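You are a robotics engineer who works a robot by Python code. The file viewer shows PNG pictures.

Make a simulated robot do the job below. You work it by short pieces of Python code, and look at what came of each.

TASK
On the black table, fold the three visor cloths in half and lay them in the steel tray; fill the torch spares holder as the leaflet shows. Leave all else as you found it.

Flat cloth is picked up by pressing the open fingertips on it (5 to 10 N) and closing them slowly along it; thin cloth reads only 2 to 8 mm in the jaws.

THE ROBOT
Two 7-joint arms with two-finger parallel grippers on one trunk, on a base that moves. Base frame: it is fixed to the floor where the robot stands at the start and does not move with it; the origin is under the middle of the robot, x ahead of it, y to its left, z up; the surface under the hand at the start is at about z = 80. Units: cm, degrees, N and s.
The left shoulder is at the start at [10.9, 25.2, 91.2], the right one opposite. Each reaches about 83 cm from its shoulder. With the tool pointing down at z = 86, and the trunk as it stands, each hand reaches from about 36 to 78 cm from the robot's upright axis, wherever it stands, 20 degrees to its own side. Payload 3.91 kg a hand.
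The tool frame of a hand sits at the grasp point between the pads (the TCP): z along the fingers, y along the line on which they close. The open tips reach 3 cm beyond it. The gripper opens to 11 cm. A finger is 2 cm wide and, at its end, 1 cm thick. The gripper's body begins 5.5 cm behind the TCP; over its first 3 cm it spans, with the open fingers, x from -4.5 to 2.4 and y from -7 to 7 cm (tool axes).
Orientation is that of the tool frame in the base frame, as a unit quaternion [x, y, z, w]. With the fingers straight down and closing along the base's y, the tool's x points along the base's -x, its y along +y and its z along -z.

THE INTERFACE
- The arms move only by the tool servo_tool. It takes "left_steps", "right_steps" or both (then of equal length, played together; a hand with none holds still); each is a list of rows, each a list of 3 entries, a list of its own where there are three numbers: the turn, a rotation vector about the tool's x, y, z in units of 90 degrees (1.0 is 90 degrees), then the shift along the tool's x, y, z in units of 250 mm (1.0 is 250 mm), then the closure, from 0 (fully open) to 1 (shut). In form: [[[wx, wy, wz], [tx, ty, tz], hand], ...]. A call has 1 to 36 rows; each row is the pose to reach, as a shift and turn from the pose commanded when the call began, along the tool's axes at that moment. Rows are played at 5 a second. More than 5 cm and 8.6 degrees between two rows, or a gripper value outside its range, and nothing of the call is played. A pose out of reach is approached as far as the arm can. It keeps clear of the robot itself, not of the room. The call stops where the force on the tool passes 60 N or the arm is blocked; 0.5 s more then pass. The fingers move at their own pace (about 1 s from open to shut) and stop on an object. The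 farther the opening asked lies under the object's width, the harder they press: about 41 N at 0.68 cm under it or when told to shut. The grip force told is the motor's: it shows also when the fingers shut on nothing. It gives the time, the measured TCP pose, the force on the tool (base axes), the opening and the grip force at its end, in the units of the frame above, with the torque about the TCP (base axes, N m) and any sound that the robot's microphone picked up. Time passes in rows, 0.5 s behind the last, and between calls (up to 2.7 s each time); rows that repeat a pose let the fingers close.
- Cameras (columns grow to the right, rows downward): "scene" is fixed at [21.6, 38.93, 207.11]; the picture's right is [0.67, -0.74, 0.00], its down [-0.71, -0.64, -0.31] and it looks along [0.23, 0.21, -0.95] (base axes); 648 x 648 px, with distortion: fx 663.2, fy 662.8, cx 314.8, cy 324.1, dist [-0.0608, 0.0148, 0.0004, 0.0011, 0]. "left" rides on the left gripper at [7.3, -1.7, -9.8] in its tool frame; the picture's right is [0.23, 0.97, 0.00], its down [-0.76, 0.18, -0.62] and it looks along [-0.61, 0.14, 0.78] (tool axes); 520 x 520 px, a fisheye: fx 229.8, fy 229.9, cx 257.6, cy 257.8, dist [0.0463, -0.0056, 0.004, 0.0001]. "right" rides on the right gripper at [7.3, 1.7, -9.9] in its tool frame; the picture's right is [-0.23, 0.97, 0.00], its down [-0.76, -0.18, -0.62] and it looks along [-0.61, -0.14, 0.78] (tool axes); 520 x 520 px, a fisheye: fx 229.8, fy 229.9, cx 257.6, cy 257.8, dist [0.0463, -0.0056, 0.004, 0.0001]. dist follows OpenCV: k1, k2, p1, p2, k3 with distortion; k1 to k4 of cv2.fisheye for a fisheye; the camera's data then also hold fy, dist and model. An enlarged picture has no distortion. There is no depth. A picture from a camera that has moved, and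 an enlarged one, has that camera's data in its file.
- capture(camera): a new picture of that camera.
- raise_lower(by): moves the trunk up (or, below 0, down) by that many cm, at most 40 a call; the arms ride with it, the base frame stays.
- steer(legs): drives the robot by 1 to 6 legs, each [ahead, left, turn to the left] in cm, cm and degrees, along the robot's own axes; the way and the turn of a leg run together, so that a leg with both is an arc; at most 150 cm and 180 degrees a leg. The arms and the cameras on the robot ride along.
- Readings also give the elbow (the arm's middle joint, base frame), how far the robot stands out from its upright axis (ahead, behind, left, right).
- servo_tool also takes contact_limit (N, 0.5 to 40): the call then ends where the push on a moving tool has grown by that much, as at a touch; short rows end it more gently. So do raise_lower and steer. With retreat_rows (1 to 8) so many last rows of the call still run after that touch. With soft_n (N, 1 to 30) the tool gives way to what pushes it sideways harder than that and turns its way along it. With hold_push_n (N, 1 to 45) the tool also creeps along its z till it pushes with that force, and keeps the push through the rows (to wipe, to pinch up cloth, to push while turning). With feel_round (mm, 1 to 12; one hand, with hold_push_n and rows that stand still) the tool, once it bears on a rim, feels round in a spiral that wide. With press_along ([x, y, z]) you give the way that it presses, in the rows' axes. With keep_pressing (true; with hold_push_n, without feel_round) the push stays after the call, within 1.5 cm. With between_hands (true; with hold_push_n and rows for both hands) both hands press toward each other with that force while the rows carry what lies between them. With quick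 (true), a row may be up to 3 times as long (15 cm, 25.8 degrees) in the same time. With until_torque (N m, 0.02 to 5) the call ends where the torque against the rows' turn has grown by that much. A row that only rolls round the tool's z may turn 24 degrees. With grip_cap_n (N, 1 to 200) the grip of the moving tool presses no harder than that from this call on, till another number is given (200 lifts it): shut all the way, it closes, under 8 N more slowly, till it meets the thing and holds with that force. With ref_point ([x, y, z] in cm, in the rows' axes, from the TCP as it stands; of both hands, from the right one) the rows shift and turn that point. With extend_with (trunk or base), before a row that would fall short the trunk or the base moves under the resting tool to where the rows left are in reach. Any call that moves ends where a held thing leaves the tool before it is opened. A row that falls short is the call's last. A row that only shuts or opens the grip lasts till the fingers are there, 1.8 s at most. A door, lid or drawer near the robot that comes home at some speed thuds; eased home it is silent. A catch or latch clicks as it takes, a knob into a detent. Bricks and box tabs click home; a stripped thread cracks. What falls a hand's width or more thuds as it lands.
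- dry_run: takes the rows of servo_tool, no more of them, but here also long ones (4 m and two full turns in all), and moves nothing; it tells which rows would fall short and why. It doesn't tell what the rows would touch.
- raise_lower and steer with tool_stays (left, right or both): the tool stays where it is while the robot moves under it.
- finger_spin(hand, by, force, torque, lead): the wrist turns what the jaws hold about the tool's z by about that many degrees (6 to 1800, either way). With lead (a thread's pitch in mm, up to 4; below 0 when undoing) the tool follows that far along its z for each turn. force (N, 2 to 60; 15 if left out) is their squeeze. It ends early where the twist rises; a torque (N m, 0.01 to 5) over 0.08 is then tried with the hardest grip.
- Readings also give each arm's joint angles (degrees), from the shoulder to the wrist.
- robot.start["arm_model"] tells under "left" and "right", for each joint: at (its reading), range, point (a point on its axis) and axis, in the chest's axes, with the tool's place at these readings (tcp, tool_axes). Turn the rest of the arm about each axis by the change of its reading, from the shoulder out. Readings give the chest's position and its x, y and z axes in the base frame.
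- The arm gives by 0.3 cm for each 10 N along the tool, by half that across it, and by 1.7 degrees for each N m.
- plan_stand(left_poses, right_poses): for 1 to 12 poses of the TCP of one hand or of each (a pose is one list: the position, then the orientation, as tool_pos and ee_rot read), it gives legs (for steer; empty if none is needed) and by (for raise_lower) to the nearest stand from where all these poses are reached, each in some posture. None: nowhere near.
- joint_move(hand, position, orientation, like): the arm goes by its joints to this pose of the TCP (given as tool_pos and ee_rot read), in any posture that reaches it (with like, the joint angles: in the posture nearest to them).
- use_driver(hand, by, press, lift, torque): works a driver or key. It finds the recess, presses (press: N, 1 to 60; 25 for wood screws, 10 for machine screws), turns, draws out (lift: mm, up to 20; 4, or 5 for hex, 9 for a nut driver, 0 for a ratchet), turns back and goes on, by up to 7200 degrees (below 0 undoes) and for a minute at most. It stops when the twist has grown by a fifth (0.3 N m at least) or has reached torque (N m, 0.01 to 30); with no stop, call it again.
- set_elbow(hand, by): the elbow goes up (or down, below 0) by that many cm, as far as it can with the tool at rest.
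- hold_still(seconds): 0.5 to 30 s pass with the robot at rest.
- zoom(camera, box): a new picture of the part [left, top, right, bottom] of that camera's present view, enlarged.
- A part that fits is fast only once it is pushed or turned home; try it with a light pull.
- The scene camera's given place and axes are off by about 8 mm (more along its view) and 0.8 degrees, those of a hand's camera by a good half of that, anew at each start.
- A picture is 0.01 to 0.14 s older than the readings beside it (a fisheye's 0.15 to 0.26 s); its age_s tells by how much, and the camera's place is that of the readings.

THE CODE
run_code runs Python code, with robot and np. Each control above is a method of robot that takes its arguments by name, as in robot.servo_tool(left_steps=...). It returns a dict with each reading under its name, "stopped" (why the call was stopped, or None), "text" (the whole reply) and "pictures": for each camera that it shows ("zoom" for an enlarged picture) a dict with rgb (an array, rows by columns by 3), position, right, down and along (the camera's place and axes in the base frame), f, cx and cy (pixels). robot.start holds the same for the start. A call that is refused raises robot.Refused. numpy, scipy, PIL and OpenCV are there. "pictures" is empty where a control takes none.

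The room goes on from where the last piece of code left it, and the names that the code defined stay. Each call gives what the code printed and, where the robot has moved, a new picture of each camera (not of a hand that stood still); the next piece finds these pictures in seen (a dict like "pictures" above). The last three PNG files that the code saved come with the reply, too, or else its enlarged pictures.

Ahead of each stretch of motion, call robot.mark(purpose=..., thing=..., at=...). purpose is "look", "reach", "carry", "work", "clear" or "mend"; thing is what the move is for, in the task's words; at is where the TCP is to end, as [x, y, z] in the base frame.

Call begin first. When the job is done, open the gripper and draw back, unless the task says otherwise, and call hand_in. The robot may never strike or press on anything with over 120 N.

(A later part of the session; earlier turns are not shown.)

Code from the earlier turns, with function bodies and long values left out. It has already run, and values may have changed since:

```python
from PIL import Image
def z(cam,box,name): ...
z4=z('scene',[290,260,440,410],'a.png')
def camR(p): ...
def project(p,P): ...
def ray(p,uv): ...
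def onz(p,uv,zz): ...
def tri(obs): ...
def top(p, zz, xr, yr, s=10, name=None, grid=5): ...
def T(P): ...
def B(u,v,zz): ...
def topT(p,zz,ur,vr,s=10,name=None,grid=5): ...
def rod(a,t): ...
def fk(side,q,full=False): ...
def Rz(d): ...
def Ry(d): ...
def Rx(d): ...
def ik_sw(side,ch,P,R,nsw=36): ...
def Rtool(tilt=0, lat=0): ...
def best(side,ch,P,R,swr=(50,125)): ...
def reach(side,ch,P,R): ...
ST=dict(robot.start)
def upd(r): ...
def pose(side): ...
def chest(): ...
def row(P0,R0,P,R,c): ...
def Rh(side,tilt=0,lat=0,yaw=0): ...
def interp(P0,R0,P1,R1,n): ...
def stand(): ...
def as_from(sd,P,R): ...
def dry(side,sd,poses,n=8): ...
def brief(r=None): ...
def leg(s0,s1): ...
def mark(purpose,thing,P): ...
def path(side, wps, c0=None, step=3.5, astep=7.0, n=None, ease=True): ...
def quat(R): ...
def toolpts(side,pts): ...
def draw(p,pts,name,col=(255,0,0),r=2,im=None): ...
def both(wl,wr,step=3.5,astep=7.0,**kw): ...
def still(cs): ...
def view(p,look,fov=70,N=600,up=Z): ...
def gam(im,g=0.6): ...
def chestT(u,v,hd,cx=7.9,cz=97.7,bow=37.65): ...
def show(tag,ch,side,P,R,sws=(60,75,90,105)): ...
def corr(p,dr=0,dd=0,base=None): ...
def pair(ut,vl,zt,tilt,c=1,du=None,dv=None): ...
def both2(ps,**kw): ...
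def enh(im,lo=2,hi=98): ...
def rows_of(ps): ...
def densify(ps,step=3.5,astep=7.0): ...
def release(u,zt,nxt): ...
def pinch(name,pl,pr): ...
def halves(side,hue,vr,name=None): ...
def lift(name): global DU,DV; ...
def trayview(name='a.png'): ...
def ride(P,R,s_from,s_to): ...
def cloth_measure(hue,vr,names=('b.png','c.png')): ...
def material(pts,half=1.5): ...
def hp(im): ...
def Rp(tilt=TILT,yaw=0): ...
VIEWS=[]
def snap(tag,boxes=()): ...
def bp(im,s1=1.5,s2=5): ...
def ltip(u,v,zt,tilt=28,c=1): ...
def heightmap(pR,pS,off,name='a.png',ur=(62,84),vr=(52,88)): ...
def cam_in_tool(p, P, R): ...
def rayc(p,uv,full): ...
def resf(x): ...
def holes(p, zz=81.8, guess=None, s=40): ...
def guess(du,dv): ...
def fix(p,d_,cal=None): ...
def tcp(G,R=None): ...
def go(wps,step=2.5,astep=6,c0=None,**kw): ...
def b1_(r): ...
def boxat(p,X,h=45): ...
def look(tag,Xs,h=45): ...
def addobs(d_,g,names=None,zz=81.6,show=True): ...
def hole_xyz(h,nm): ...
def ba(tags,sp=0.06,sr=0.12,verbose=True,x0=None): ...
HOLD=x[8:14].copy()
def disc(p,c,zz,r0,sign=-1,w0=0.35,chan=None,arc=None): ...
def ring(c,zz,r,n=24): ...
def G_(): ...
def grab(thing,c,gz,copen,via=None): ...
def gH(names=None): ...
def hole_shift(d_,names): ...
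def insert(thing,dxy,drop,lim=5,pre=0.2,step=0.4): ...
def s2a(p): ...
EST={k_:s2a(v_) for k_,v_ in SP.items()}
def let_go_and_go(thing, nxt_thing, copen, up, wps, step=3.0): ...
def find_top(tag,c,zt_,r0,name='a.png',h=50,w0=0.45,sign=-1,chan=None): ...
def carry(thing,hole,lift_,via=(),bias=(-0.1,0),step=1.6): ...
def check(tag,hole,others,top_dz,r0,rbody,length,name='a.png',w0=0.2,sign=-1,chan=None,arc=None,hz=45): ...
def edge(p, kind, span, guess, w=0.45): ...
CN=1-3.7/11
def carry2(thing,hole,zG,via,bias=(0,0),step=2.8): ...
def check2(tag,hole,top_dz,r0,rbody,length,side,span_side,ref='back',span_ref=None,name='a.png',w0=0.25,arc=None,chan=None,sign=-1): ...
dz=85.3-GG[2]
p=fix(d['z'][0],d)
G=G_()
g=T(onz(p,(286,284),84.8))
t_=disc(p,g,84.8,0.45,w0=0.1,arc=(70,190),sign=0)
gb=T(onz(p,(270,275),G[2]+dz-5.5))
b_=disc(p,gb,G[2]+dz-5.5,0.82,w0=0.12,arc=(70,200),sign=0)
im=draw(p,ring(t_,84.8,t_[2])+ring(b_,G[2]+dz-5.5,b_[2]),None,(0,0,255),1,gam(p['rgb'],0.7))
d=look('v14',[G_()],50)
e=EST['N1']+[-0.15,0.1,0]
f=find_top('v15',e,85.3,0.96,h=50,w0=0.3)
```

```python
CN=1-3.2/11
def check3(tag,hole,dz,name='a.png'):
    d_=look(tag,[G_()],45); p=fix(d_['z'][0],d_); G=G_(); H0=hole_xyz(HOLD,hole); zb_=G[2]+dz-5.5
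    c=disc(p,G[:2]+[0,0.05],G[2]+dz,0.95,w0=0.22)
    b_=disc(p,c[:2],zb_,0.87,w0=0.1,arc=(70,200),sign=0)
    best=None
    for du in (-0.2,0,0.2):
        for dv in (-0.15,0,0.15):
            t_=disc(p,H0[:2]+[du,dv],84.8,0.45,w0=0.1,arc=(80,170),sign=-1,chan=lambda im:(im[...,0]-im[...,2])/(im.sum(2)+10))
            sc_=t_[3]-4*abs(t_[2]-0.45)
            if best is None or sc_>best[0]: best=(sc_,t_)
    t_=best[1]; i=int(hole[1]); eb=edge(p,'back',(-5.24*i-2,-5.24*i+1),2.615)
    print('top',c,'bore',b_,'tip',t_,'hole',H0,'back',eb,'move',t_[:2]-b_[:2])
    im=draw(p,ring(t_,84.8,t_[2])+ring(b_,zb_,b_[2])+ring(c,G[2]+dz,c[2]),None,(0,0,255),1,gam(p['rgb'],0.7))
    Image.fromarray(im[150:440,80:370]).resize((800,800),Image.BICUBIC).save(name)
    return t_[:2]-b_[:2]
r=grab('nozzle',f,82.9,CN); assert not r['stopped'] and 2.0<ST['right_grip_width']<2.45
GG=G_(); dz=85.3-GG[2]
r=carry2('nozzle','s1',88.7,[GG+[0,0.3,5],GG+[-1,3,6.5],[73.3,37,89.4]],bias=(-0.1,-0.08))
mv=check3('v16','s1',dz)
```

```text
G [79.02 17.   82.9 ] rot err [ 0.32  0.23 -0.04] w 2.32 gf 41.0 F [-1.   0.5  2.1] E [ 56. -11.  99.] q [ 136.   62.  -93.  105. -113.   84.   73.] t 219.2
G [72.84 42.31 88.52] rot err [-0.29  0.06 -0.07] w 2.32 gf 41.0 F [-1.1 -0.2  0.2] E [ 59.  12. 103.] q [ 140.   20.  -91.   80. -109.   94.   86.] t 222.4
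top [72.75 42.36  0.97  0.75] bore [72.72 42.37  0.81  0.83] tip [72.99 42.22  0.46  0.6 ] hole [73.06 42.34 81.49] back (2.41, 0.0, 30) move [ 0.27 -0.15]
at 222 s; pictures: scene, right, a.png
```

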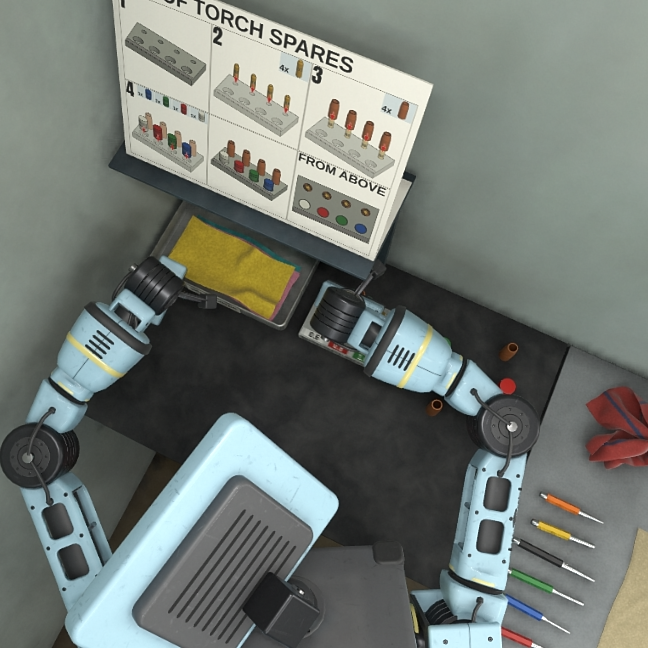

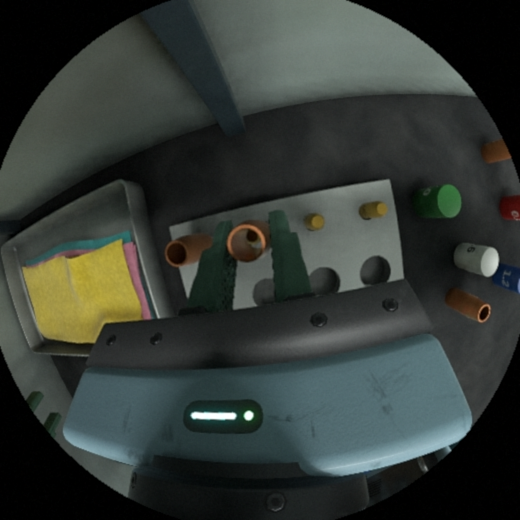

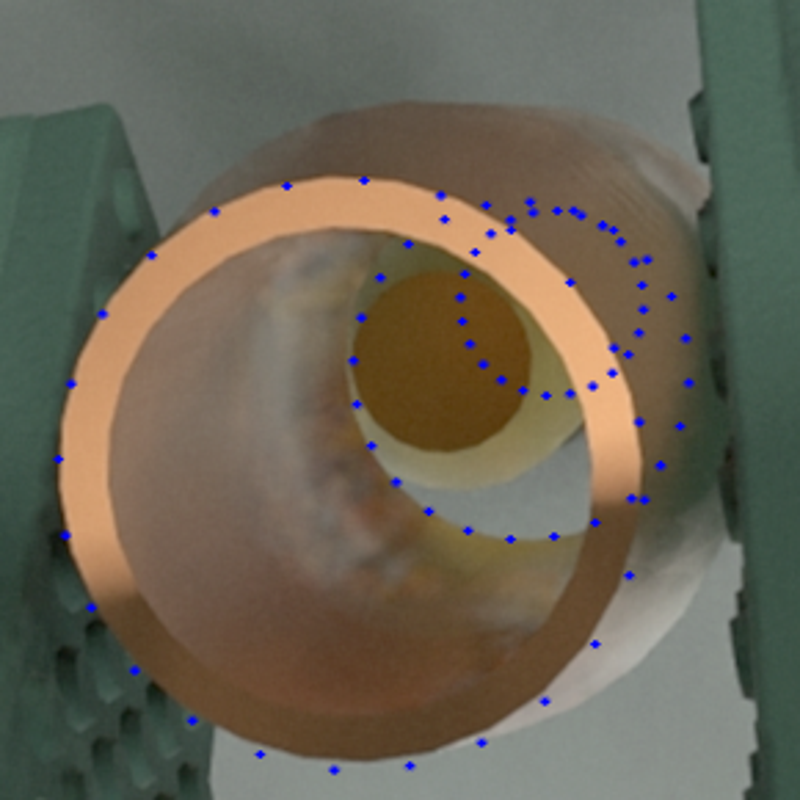

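```python
d=VIEWS[-1]; p=fix(d['z'][0],d); G=G_()
g=T(onz(p,(240.2,280.9),84.8)); t_=disc(p,g,84.8,0.45,w0=0.08,arc=(0,280),sign=0); print(g,t_)
d2=look('v16b',[hole_xyz(HOLD,'b3'),hole_xyz(HOLD,'s2')+[0,0,2],hole_xyz(HOLD,'s0')+[2,2,0]],45)
print(holes(fix(d2['z'][0],d2),81.5,gH(['b3'])),hole_xyz(HOLD,'b3'),edge(fix(d2['z'][0],d2),'right',(-7,-4),-18.73,0.8),edge(fix(d2['z'][2],d2),'left',(1.5,2.3),3.03,0.8))
print(disc(fix(d2['z'][1],d2),hole_xyz(HOLD,'s2')+[-0.2,0.3,0],84.8,0.45),hole_xyz(HOLD,'s2'))
zs=robot.zoom(camera='scene',box=[290,260,440,410])['pictures']['zoom']
Image.fromarray(np.hstack([z4['rgb'],zs['rgb']])).save('a.png')
```

```text
[72.81 42.81 84.8 ] [72.82 42.82  0.45  0.94]
{'b3': (np.float64(67.1844690700585), np.float64(32.35025172851575), np.float64(1.6266291924452625), np.float64(0.8055555555555556))} [67.39 31.77 81.49] (-18.13, 0.0, 30) (3.57, 0.0, 30)
[72.98 37.71  0.44  0.82] [73.14 37.1  81.49]
at 222 s; pictures: a.png
```

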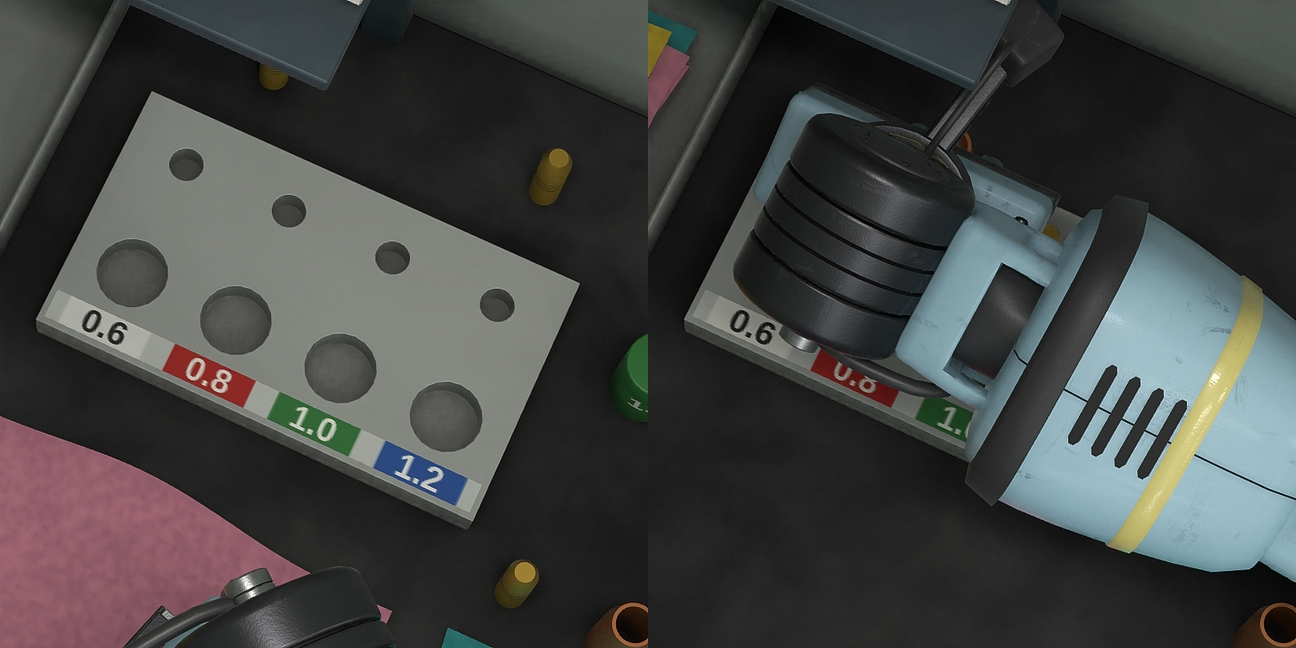

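```python
r=upd(robot.hold_still(seconds=0.5)); b1_(r)
d2=look('v16c',[G_(),hole_xyz(HOLD,'b3')],45); print(d2['z'][0].get('age_s'))
print(holes(fix(d2['z'][1],d2),81.5,gH(['b3'])),hole_xyz(HOLD,'b3'),edge(fix(d2['z'][1],d2),'right',(-7,-4),-18.73,0.8))
Image.fromarray(gam(d2['z'][0]['rgb'],0.7)[150:440,80:370]).resize((800,800),Image.BICUBIC).save('a.png')
```

```text
G [72.82 42.27 88.52] rot err [-0.18  0.04 -0.04] w 2.32 gf 41.0 F [-1.06 -0.42  0.5 ] E [ 59.  12. 103.] q [ 140.   20.  -91.   80. -109.   94.   86.] t 222.9
0.193
{'b3': (np.float64(67.22968864438766), np.float64(31.7449832961112), np.float64(1.6410013466372202), np.float64(0.8194444444444444))} [67.39 31.77 81.49] (-18.755, 0.0, 30)
at 223 s; pictures: scene, a.png
```

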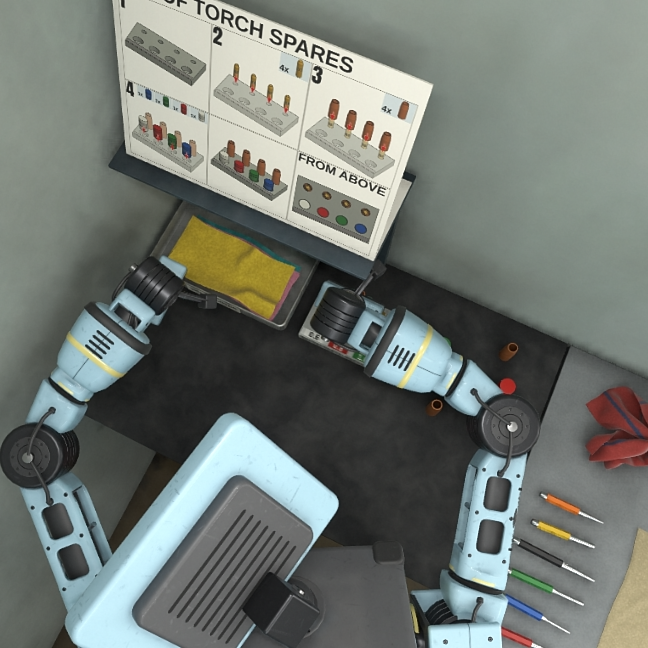

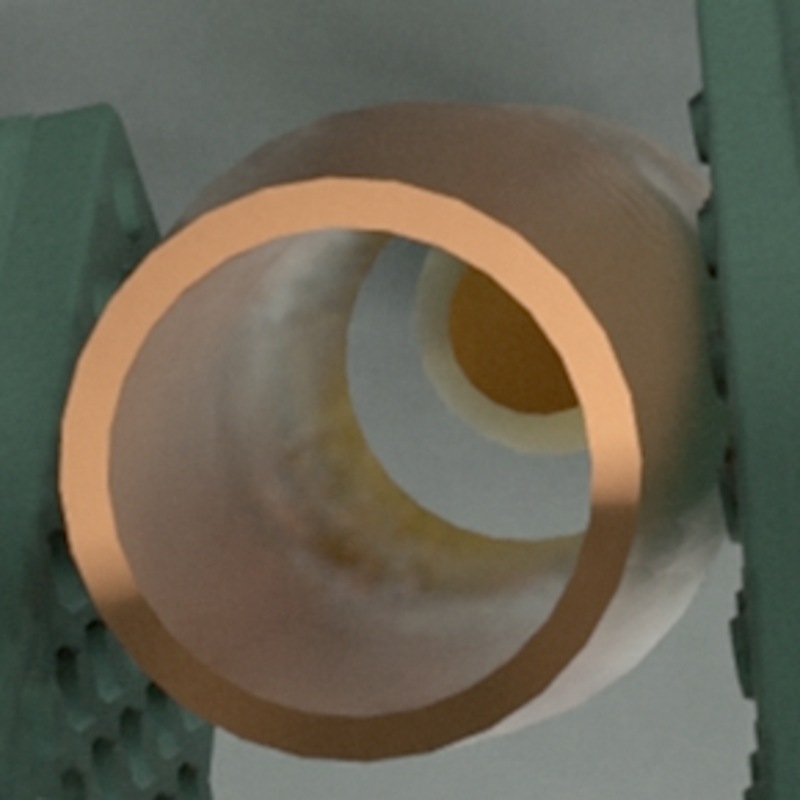

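```python
def bore_tip(d_,dz,guess_px=None):
    p=fix(d_['z'][0],d_); G=G_(); zb_=G[2]+dz-5.5
    c=disc(p,G[:2]+[0,0.05],G[2]+dz,0.95,w0=0.22); b_=disc(p,c[:2],zb_,0.87,w0=0.1,arc=(70,200),sign=0)
    g=T(onz(p,guess_px,84.8)); t_=disc(p,g,84.8,0.45,w0=0.08,arc=(80,190),sign=0)
    print('top',c,'bore',b_,'tip guess',g,'tip',t_,'move',t_[:2]-b_[:2]); return t_[:2]-b_[:2]
mv=bore_tip(d2,dz,(275.4,267.1)); assert np.abs(mv).max()<0.3
r=insert('nozzle',mv,4.25,step=0.5)
assert G_()[2]<85.05
e=EST['N2']+[-0.15,0.05,0]
r=let_go_and_go('nozzle','nozzle',CN,4.5,[([73,35,89.4],CN),([e[0]-2.8,e[1]+3,89],CN),([e[0]-2.3,e[1],88.4],CN)],step=3.2)
upd(robot.hold_still(seconds=0.5))
f=find_top('v17',e,85.3,0.96,h=50,w0=0.3)
```

```text
top [72.74 42.32  0.97  0.76] bore [72.76 42.32  0.86  0.92] tip guess [72.89 42.27 84.8 ] tip [72.9  42.27  0.45  1.  ] move [ 0.14 -0.04]
STOPPED: stopped in row 11 (right hand): the force on the tool changed by as much as was asked; the commanded pose now lies on the row's line, as far along as the tool got
G [73.   42.22 84.89] rot err [-0.06  0.14 -0.01] w 2.32 gf 40.7 F [-0.87 -0.48  1.8 ] E [ 59.  12. 101.] q [ 137.   21.  -92.   81. -112.   92.   88.] t 225.8
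G [75.69 12.12 88.53] rot err [-0.2  -0.07 -0.04] w 3.22 gf 0.0 F [-1.22 -0.27  1.5 ] E [ 53. -16. 100.] q [ 142.   70.  -89.  113. -108.   91.   69.] t 229.5
top [77.96 12.27  0.96  1.  ] moved from guess [-0.02  0.12]
at 230 s; pictures: scene, right, a.png
```

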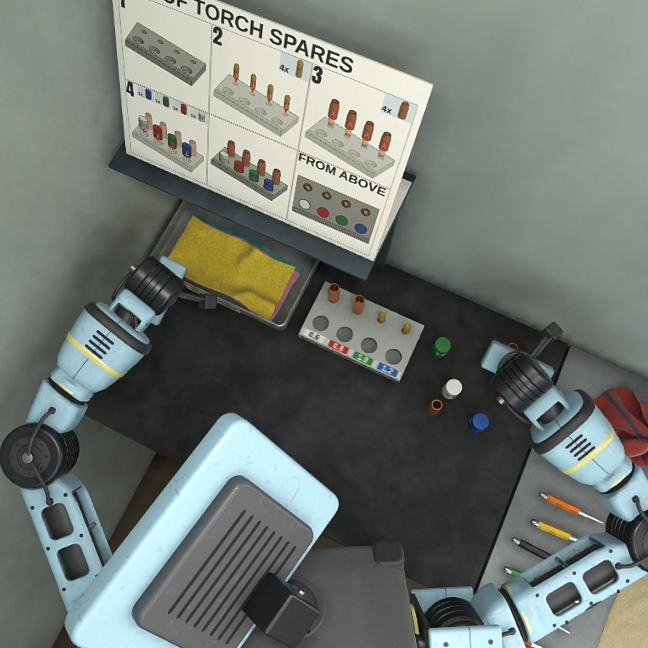

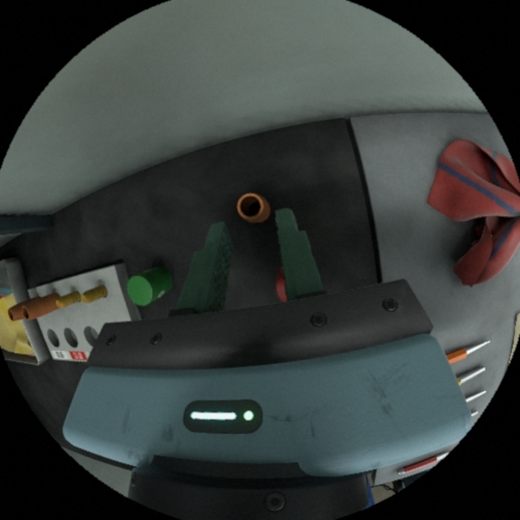

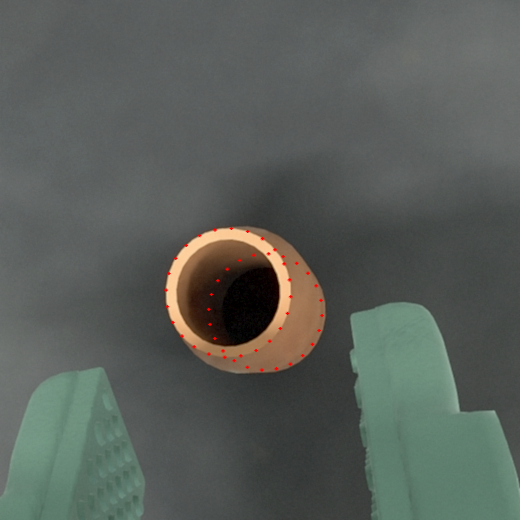

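```python
r=grab('nozzle',f,82.9,CN); assert not r['stopped'] and 2.0<ST['right_grip_width']<2.45
GG=G_(); dz=85.3-GG[2]
r=carry2('nozzle','s2',88.7,[GG+[0,0.3,5],GG+[-1,3,6.5],[73.5,32,89.4]],bias=(-0.05,-0.05))
upd(robot.hold_still(seconds=0.5))
mv=check3('v18','s2',dz)
```

```text
G [78.03 12.32 82.86] rot err [-0.21 -0.09  0.44] w 2.26 gf 41.3 F [-0.83 -0.7   2.  ] E [ 54. -15.  98.] q [ 135.   70.  -91.  110. -114.   84.   69.] t 232.4
G [73.17 37.02 88.8 ] rot err [ 0.41 -0.15 -0.12] w 2.29 gf 41.0 F [-0.91 -0.26  0.6 ] E [ 60.   6. 103.] q [ 140.   30.  -89.   90. -110.   95.   87.] t 235.5
top [73.06 37.09  0.95  0.67] bore [73.05 37.1   0.85  0.9 ] tip [73.05 37.17  0.45  1.  ] hole [73.14 37.1  81.49] back (2.5, 0.0, 30) move [0.   0.06]
at 236 s; pictures: scene, right, a.png
```

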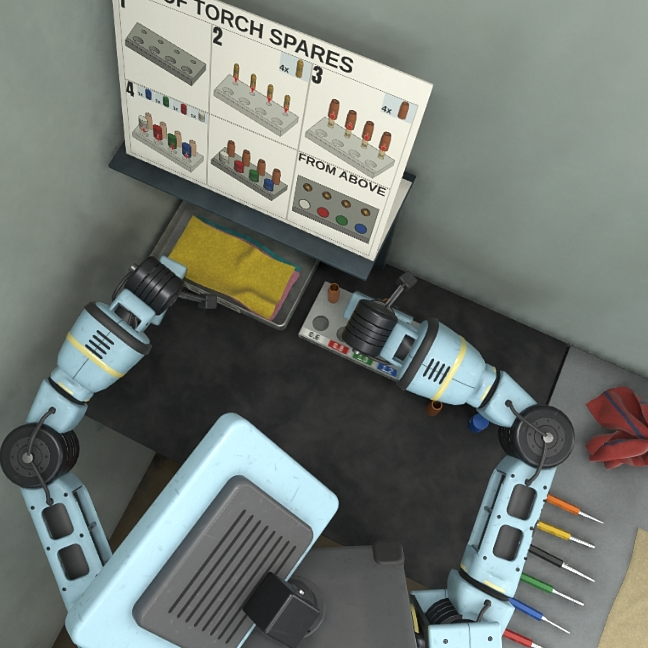

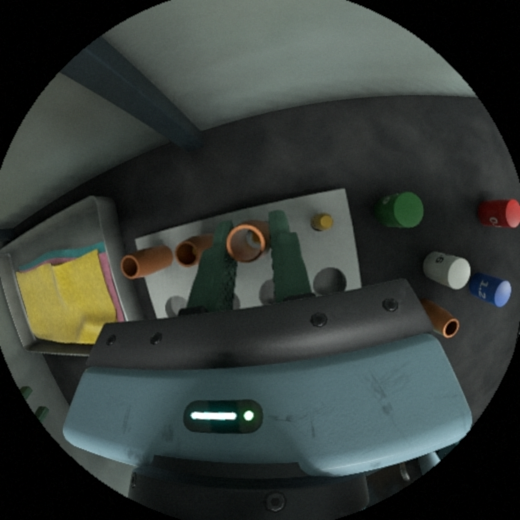

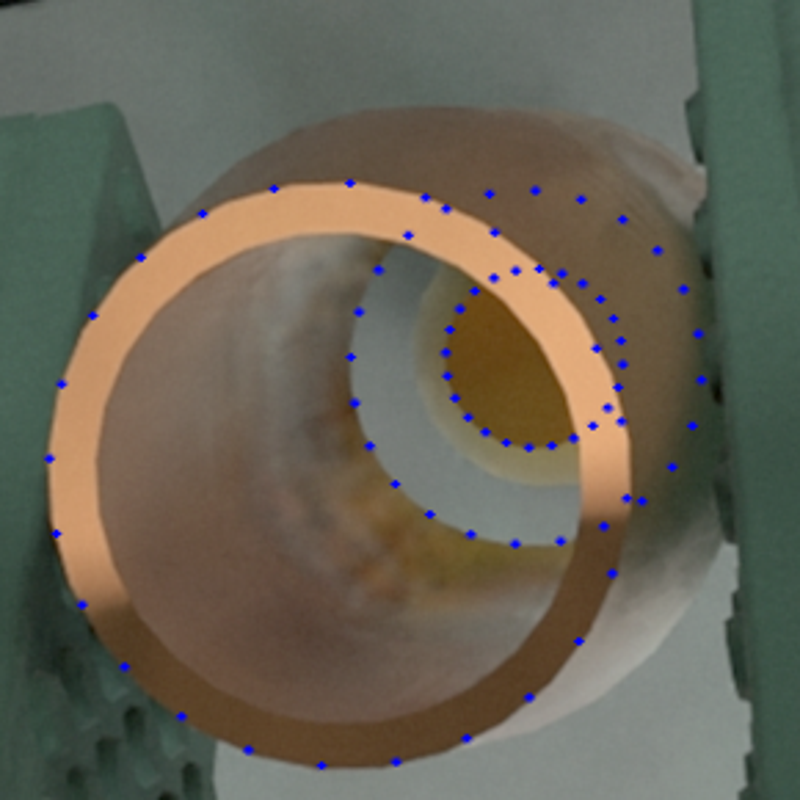

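```python
r=insert('nozzle',mv,4.4,step=0.5)
assert G_()[2]<85.05
e=EST['N4']+[-0.1,0.15,0]
r=let_go_and_go('nozzle','nozzle',CN,4.5,[([68,32,89.3],CN),([e[0]-1.0,e[1]+1.5,88.8],CN),([e[0]-1.8,e[1],88.2],CN)],step=3.0)
upd(robot.hold_still(seconds=0.5))
f=find_top('v19',e,85.3,0.96,h=50,w0=0.3)
```

```text
STOPPED: stopped in row 11 (right hand): the force on the tool changed by as much as was asked; the commanded pose now lies on the row's line, as far along as the tool got
G [73.16 37.1  84.81] rot err [ 0.41 -0.15 -0.12] w 2.29 gf 41.0 F [-1.03 -0.32  1.8 ] E [ 60.   6. 101.] q [ 137.   30.  -92.   92. -112.   92.   90.] t 239.0
G [59.48 20.82 88.21] rot err [-0.27  0.06 -0.18] w 3.19 gf 0.1 F [-0.94 -0.35  1.3 ] E [ 57.  -9. 102.] q [ 144.   56.  -86.  136. -100.  105.  105.] t 242.3
top [61.46 20.86  0.95  1.  ] moved from guess [0.08 0.03]
at 243 s; pictures: scene, right, a.png
```

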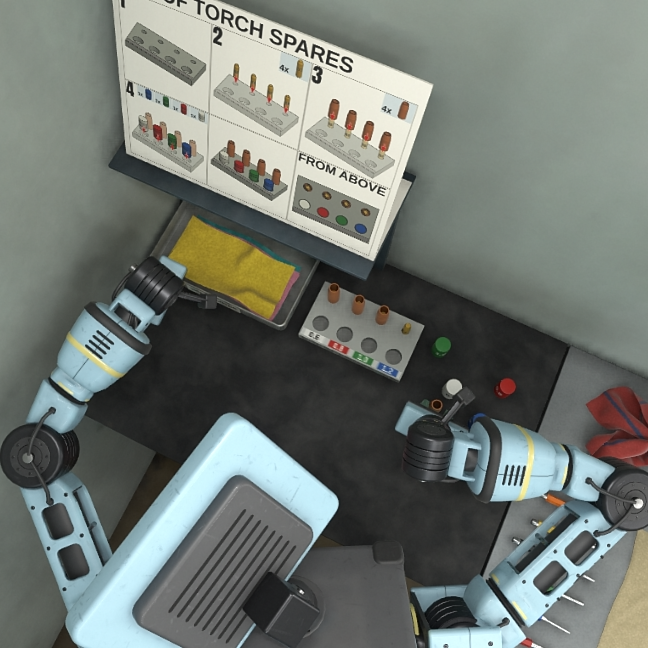

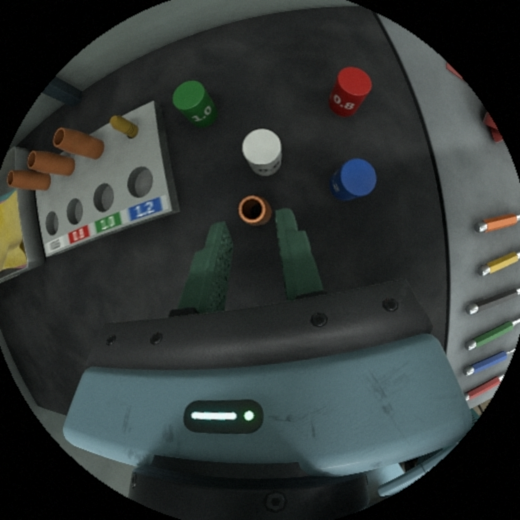

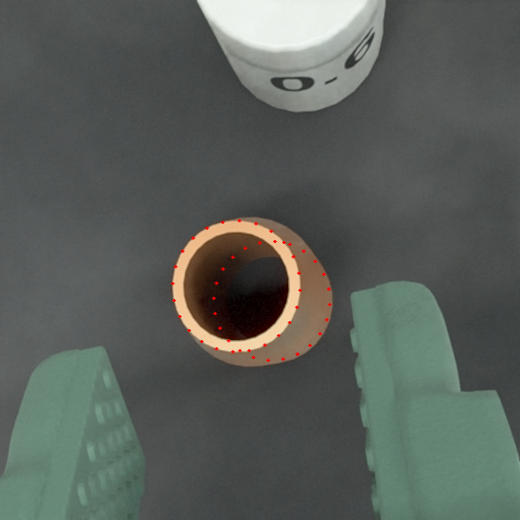

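```python
r=grab('nozzle',f,82.9,CN); assert not r['stopped'] and 2.0<ST['right_grip_width']<2.45
GG=G_(); dz=85.3-GG[2]
r=carry2('nozzle','s3',88.7,[GG+[0,0.8,4],GG+[2.5,4,6.2],[70.5,30,89.3]],bias=(-0.08,-0.05),step=2.5)
upd(robot.hold_still(seconds=0.5))
mv=check3('v20','s3',dz)
```

```text
G [61.49 20.89 82.96] rot err [ 0.22 -0.01  0.19] w 2.26 gf 40.6 F [-0.74 -0.41  1.5 ] E [57. -9. 99.] q [ 137.   58.  -90.  136. -110.  100.  104.] t 245.4
G [73.17 31.77 88.64] rot err [ 0.21 -0.12  0.18] w 2.26 gf 40.9 F [-1.1 -0.2  0.1] E [ 60.   1. 102.] q [ 141.   38.  -90.   99. -109.   96.   86.] t 248.1
top [73.15 31.8   0.96  0.68] bore [73.14 31.81  0.85  0.9 ] tip [73.16 31.84  0.45  1.  ] hole [73.23 31.86 81.49] back (2.485, 0.0, 30) move [0.02 0.03]
at 249 s; pictures: scene, right, a.png
```

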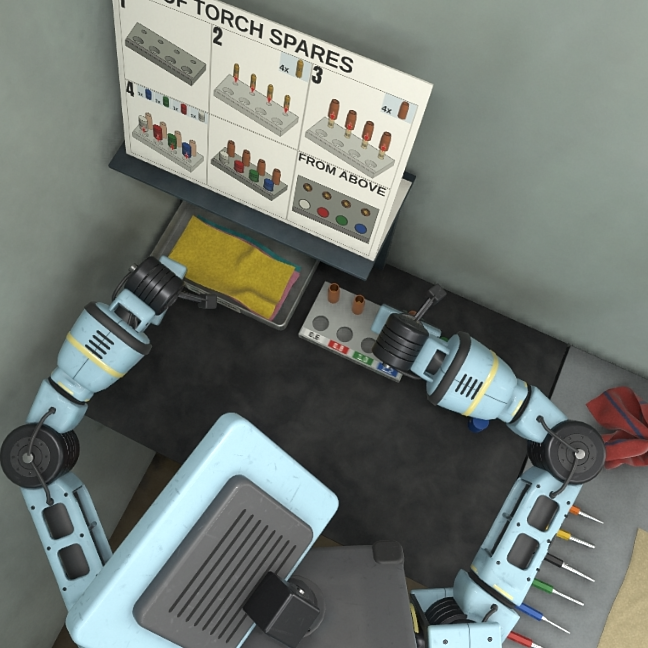

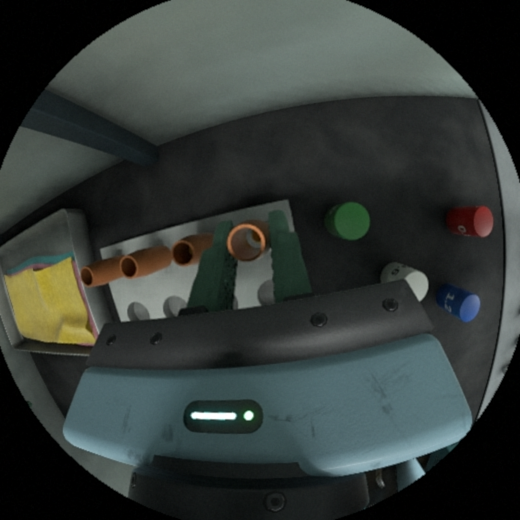

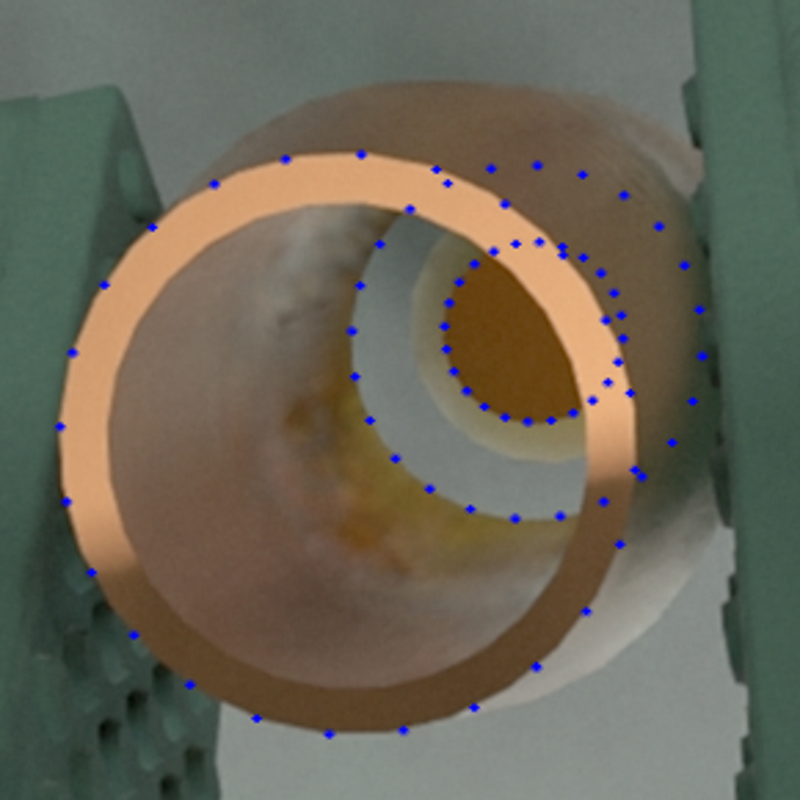

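```python
r=insert('nozzle',mv,4.25,step=0.5)
assert G_()[2]<85.1
CB=1-4.0/11
e=EST['white']+[-0.1,0.12,0]
r=let_go_and_go('nozzle','white tub',CN,4.5,[([69,27,89],0.68),([e[0]-1.5,e[1]+1,88.2],CB),([e[0]-2.2,e[1],87.3],CB)],step=2.8)
upd(robot.hold_still(seconds=0.5))
f=find_top('v21',e,84.2,1.5,h=55,w0=0.3)
```

```text
STOPPED: stopped in row 11 (right hand): the force on the tool changed by as much as was asked; the commanded pose now lies on the row's line, as far along as the tool got
G [73.18 31.84 84.97] rot err [ 0.21 -0.12  0.18] w 2.26 gf 40.9 F [-1.   -0.23  1.9 ] E [ 60.   1. 101.] q [ 137.   39.  -91.  101. -112.   93.   88.] t 251.5
G [63.95 19.21 87.39] rot err [-0.27 -0.17 -0.3 ] w 3.86 gf 0.0 F [-0.94 -0.35  1.5 ] E [ 56. -11. 101.] q [ 142.   61.  -87.  132. -105.  102.   96.] t 254.3
top [66.29 19.23  1.5   0.94] moved from guess [0.06 0.01]
at 255 s; pictures: scene, right, a.png
```

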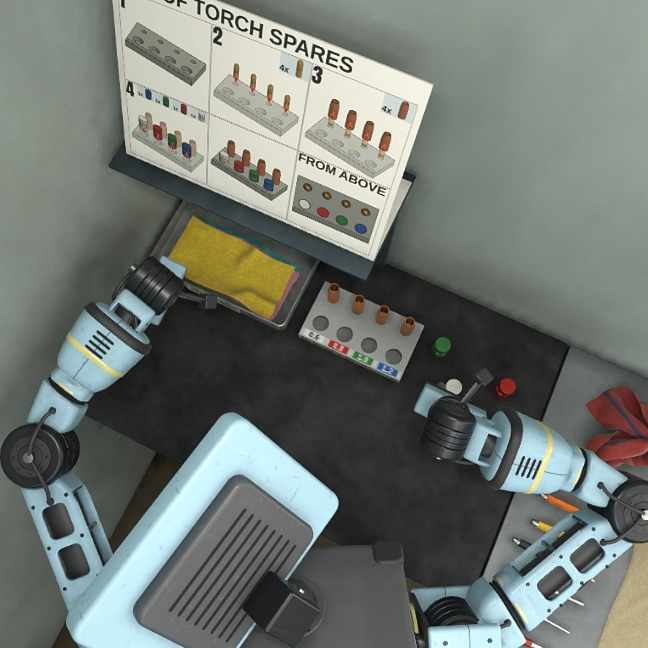

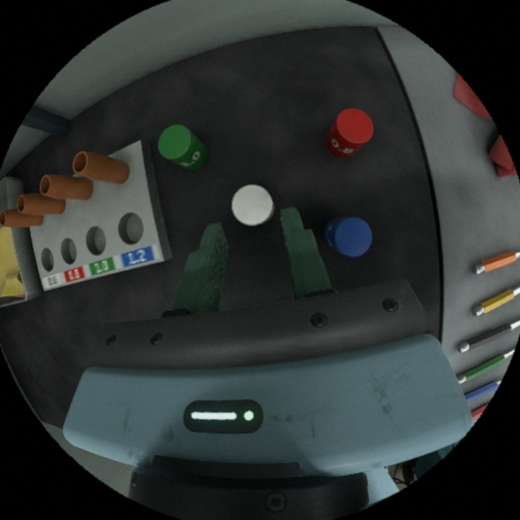

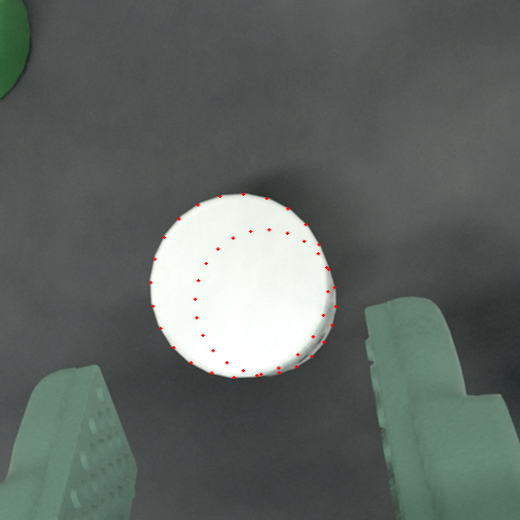

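```python
def check4(tag,hole,others,dz,chan=None,sign=0,name='a.png'):
    d_=look(tag,[G_()]+[hole_xyz(HOLD,o) for o in others],55); sh=[]
    for p,o in zip(d_['z'][1:],others):
        h=holes(fix(p,d_),HOLD[3],gH([o]))
        if o in h:
            u,v,rad,q_=h[o]; e=np.array([u,v])-hole_xyz(HOLD,o)[:2]; print('  ',o,e,round(rad,2),round(q_,2))
            if q_>0.6 and abs(rad-1.63)<0.06: sh.append(e)
    p=fix(d_['z'][0],d_); G=G_(); zt_=G[2]+dz; c=disc(p,G[:2]+[-0.03,0.04],zt_,1.5,w0=0.2,sign=sign,chan=chan)
    im=draw(p,ring(c,zt_,c[2])+ring(c,zt_-4.4,1.5),None,(255,255,0),1,gam(p['rgb'],0.7)); print('top',c,'G',G)
    if not sh: Image.fromarray(im).save(name); return d_,c,None
    H=hole_xyz(HOLD,hole)+np.r_[np.mean(sh,0),0]; print('hole',H,'move',H[:2]-c[:2]); draw(p,ring(H,81.5,1.63),name,(255,0,255),1,im)
    return d_,c,H[:2]-c[:2]
r=grab('white tub',f,83.25,CB); assert not r['stopped'] and 2.7<ST['right_grip_width']<3.15
GG=G_(); dz=84.2-GG[2]
r=carry2('white tub','b0',85.6,[GG+[0,2.5,3.2],[66.9,44,86.4]],bias=(-0.08,-0.05),step=2.8)
upd(robot.hold_still(seconds=0.5))
d,c,mv=check4('v22','b0',['b1','b2'],dz)
```

```text
G [66.23 19.22 83.22] rot err [ 0.24  0.24 -0.18] w 2.87 gf 40.8 F [-1.03 -0.32  2.2 ] E [ 56. -12.  99.] q [ 136.   62.  -89.  129. -112.   96.   94.] t 256.9
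G [67.03 47.5  85.49] rot err [-0.27  0.06  0.29] w 2.87 gf 40.6 F [-1.03 -0.32  0.8 ] E [ 58.  17. 101.] q [ 137.   12.  -90.   80. -111.   96.   94.] t 260.0
   b1 [-0.09 -0.08] 1.64 0.97
   b2 [-0.09 -0.1 ] 1.64 1.0
top [67.05 47.52  1.49  0.72] G [67.02 47.48 85.47]
hole [67.04 47.4  81.49] move [-0.01 -0.12]
at 260 s; pictures: scene, right, a.png
```

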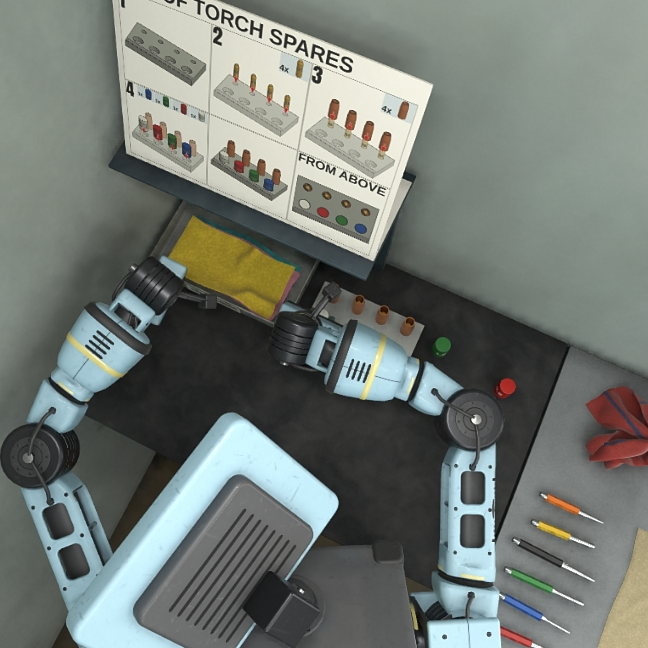

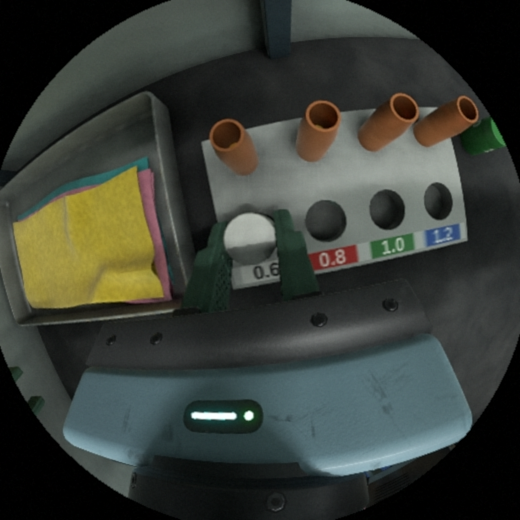

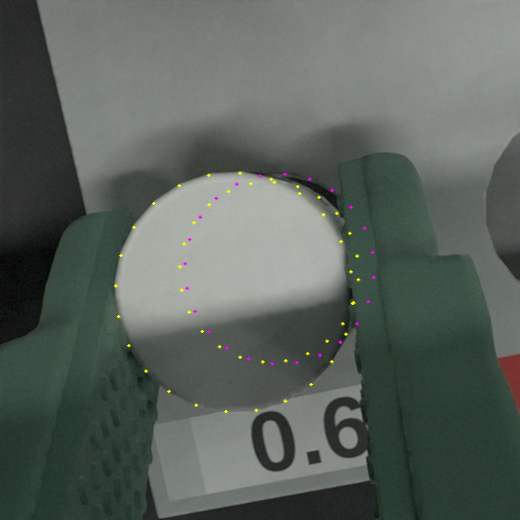

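```python
r=insert('white tub',[-0.01,-0.11],2.1)
assert G_()[2]<83.95
CR=1-3.7/11
e=EST['red']+[-0.1,0.12,0]
r=let_go_and_go('white tub','red tub',CR,3.8,[([66.5,40,87.7],CR),([67,24,87.8],CB),([e[0]-2.4,e[1]+2,87.6],CB),([e[0]-2.2,e[1],87.3],CB)],step=3.3)
upd(robot.hold_still(seconds=0.5))
f=find_top('v23',e,84.2,1.5,h=55,w0=0.3,chan=lambda im:im[...,0])
```

```text
STOPPED: stopped in row 7 (right hand): the force on the tool changed by as much as was asked; the commanded pose now lies on the row's line, as far along as the tool got
G [67.05 47.31 83.72] rot err [-0.27  0.06  0.29] w 2.87 gf 41.1 F [-1.2  -0.17  1.9 ] E [ 58.  17. 100.] q [ 135.   12.  -91.   81. -113.   96.   95.] t 262.7
G [68.6  10.24 87.27] rot err [-0.14 -0.19  0.09] w 3.97 gf 0.1 F [-0.94 -0.35  1.7 ] E [ 51. -19.  98.] q [ 139.   78.  -84.  129. -107.   96.   77.] t 266.8
top [70.94 10.23  1.51  0.82] moved from guess [-0.04  0.09]
at 267 s; pictures: scene, right, a.png
```

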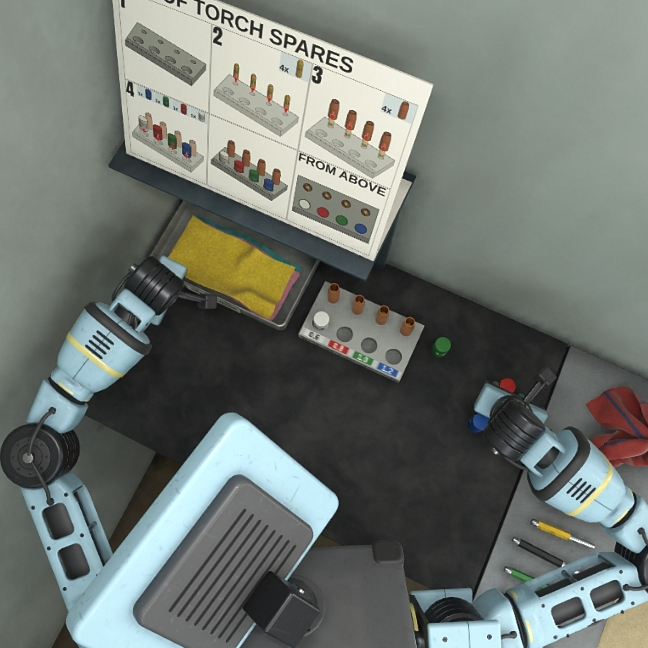

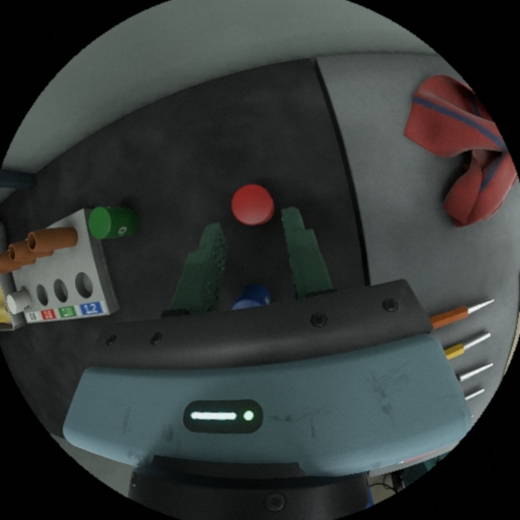

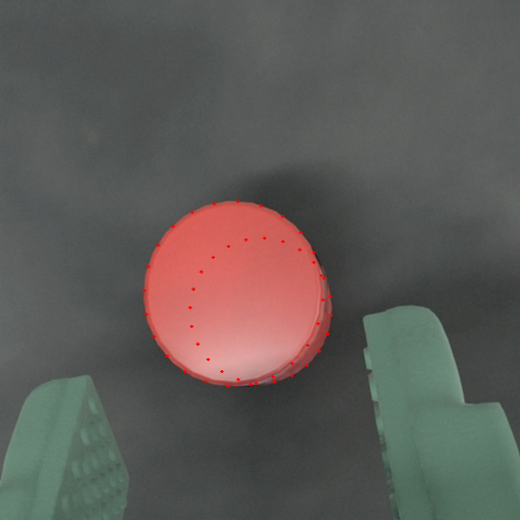

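```python
r=grab('red tub',f,83.25,CB); assert not r['stopped'] and 2.7<ST['right_grip_width']<3.15
GG=G_(); dz=84.25-GG[2]
r=carry2('red tub','b1',85.6,[GG+[-1.2,2.5,3.2],[67.2,21,86.6],[67.1,39,86.3]],bias=(-0.1,-0.1),step=2.8)
upd(robot.hold_still(seconds=0.5))
d,c,mv=check4('v24','b1',['b2','b3'],dz,chan=lambda im:im[...,0]-im[...,1],sign=-1)
```

```text
G [70.99 10.18 83.21] rot err [ 0.41  0.1  -0.01] w 2.87 gf 41.3 F [-0.99  0.18  1.6 ] E [ 51. -19.  97.] q [ 133.   78.  -86.  126. -113.   89.   76.] t 269.4
G [67.13 42.19 85.52] rot err [-0.03  0.16 -0.13] w 2.87 gf 41.0 F [-1.13 -0.3   0.9 ] E [ 59.  12. 101.] q [ 137.   21.  -89.   92. -111.   99.   97.] t 272.8
   b2 [-0.11 -0.03] 1.64 0.99
   b3 [-0.12 -0.05] 1.64 1.0
top [67.03 42.22  1.48  0.79] G [67.11 42.17 85.55]
hole [67.1  42.21 81.49] move [ 0.07 -0.01]
at 273 s; pictures: scene, right, a.png
```

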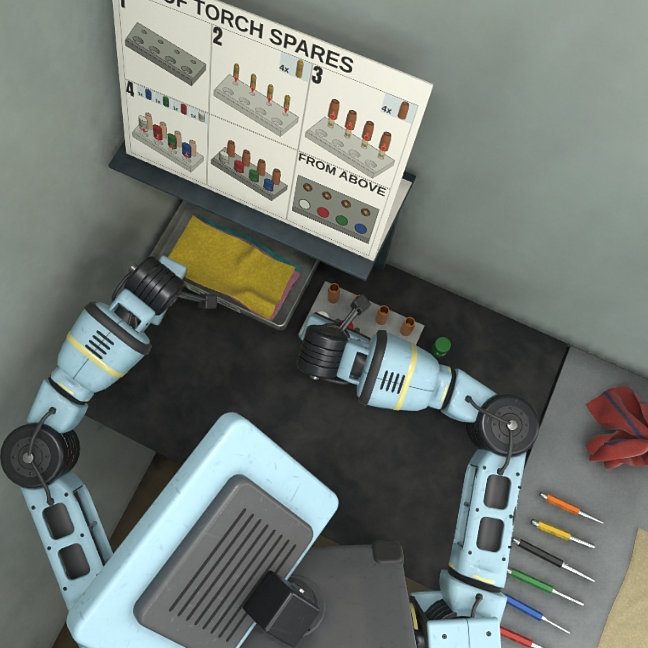

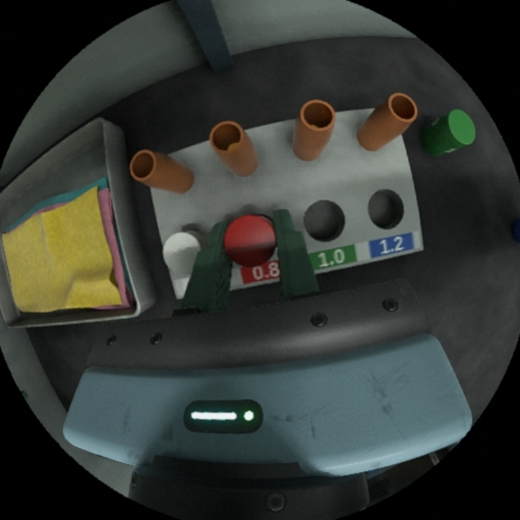

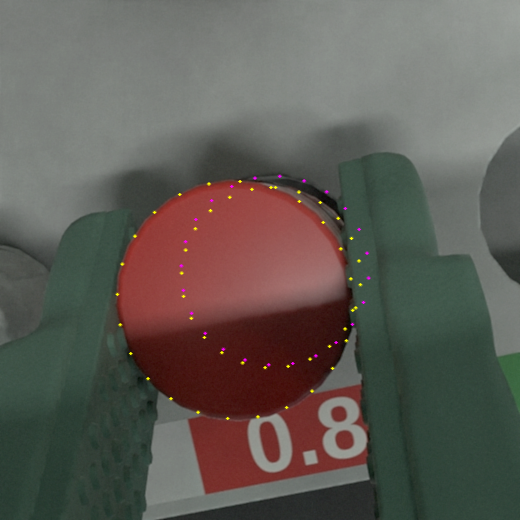

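```python
r=insert('red tub',[0.06,0.0],2.15)
assert G_()[2]<83.95
CR=1-3.6/11
e=EST['green']+[-0.1,0.12,0]
r=let_go_and_go('red tub','green tub',CR,3.8,[([66.7,36,87.7],CR),([68,27,87.7],CB),([e[0]-2.2,e[1],87.3],CB)],step=3.0)
upd(robot.hold_still(seconds=0.5))
f=find_top('v25',e,84.2,1.5,h=55,w0=0.3,chan=lambda im:im[...,1]-im[...,0])
```

```text
STOPPED: stopped in row 7 (right hand): the force on the tool changed by as much as was asked; the commanded pose now lies on the row's line, as far along as the tool got
G [67.09 42.14 83.66] rot err [-0.03  0.16 -0.13] w 2.87 gf 40.6 F [-1.32 -0.24  1.9 ] E [ 59.  11. 100.] q [ 135.   21.  -90.   93. -113.   98.   98.] t 275.6
G [70.9  24.34 87.37] rot err [ 0.05 -0.1  -0.09] w 3.86 gf 0.1 F [-1.29 -0.14  1.4 ] E [ 58.  -6. 100.] q [ 138.   52.  -86.  114. -110.   98.   87.] t 278.7
top [72.92 24.37  1.5   0.93] moved from guess [-0.04  0.05]
at 279 s; pictures: scene, right, a.png
```

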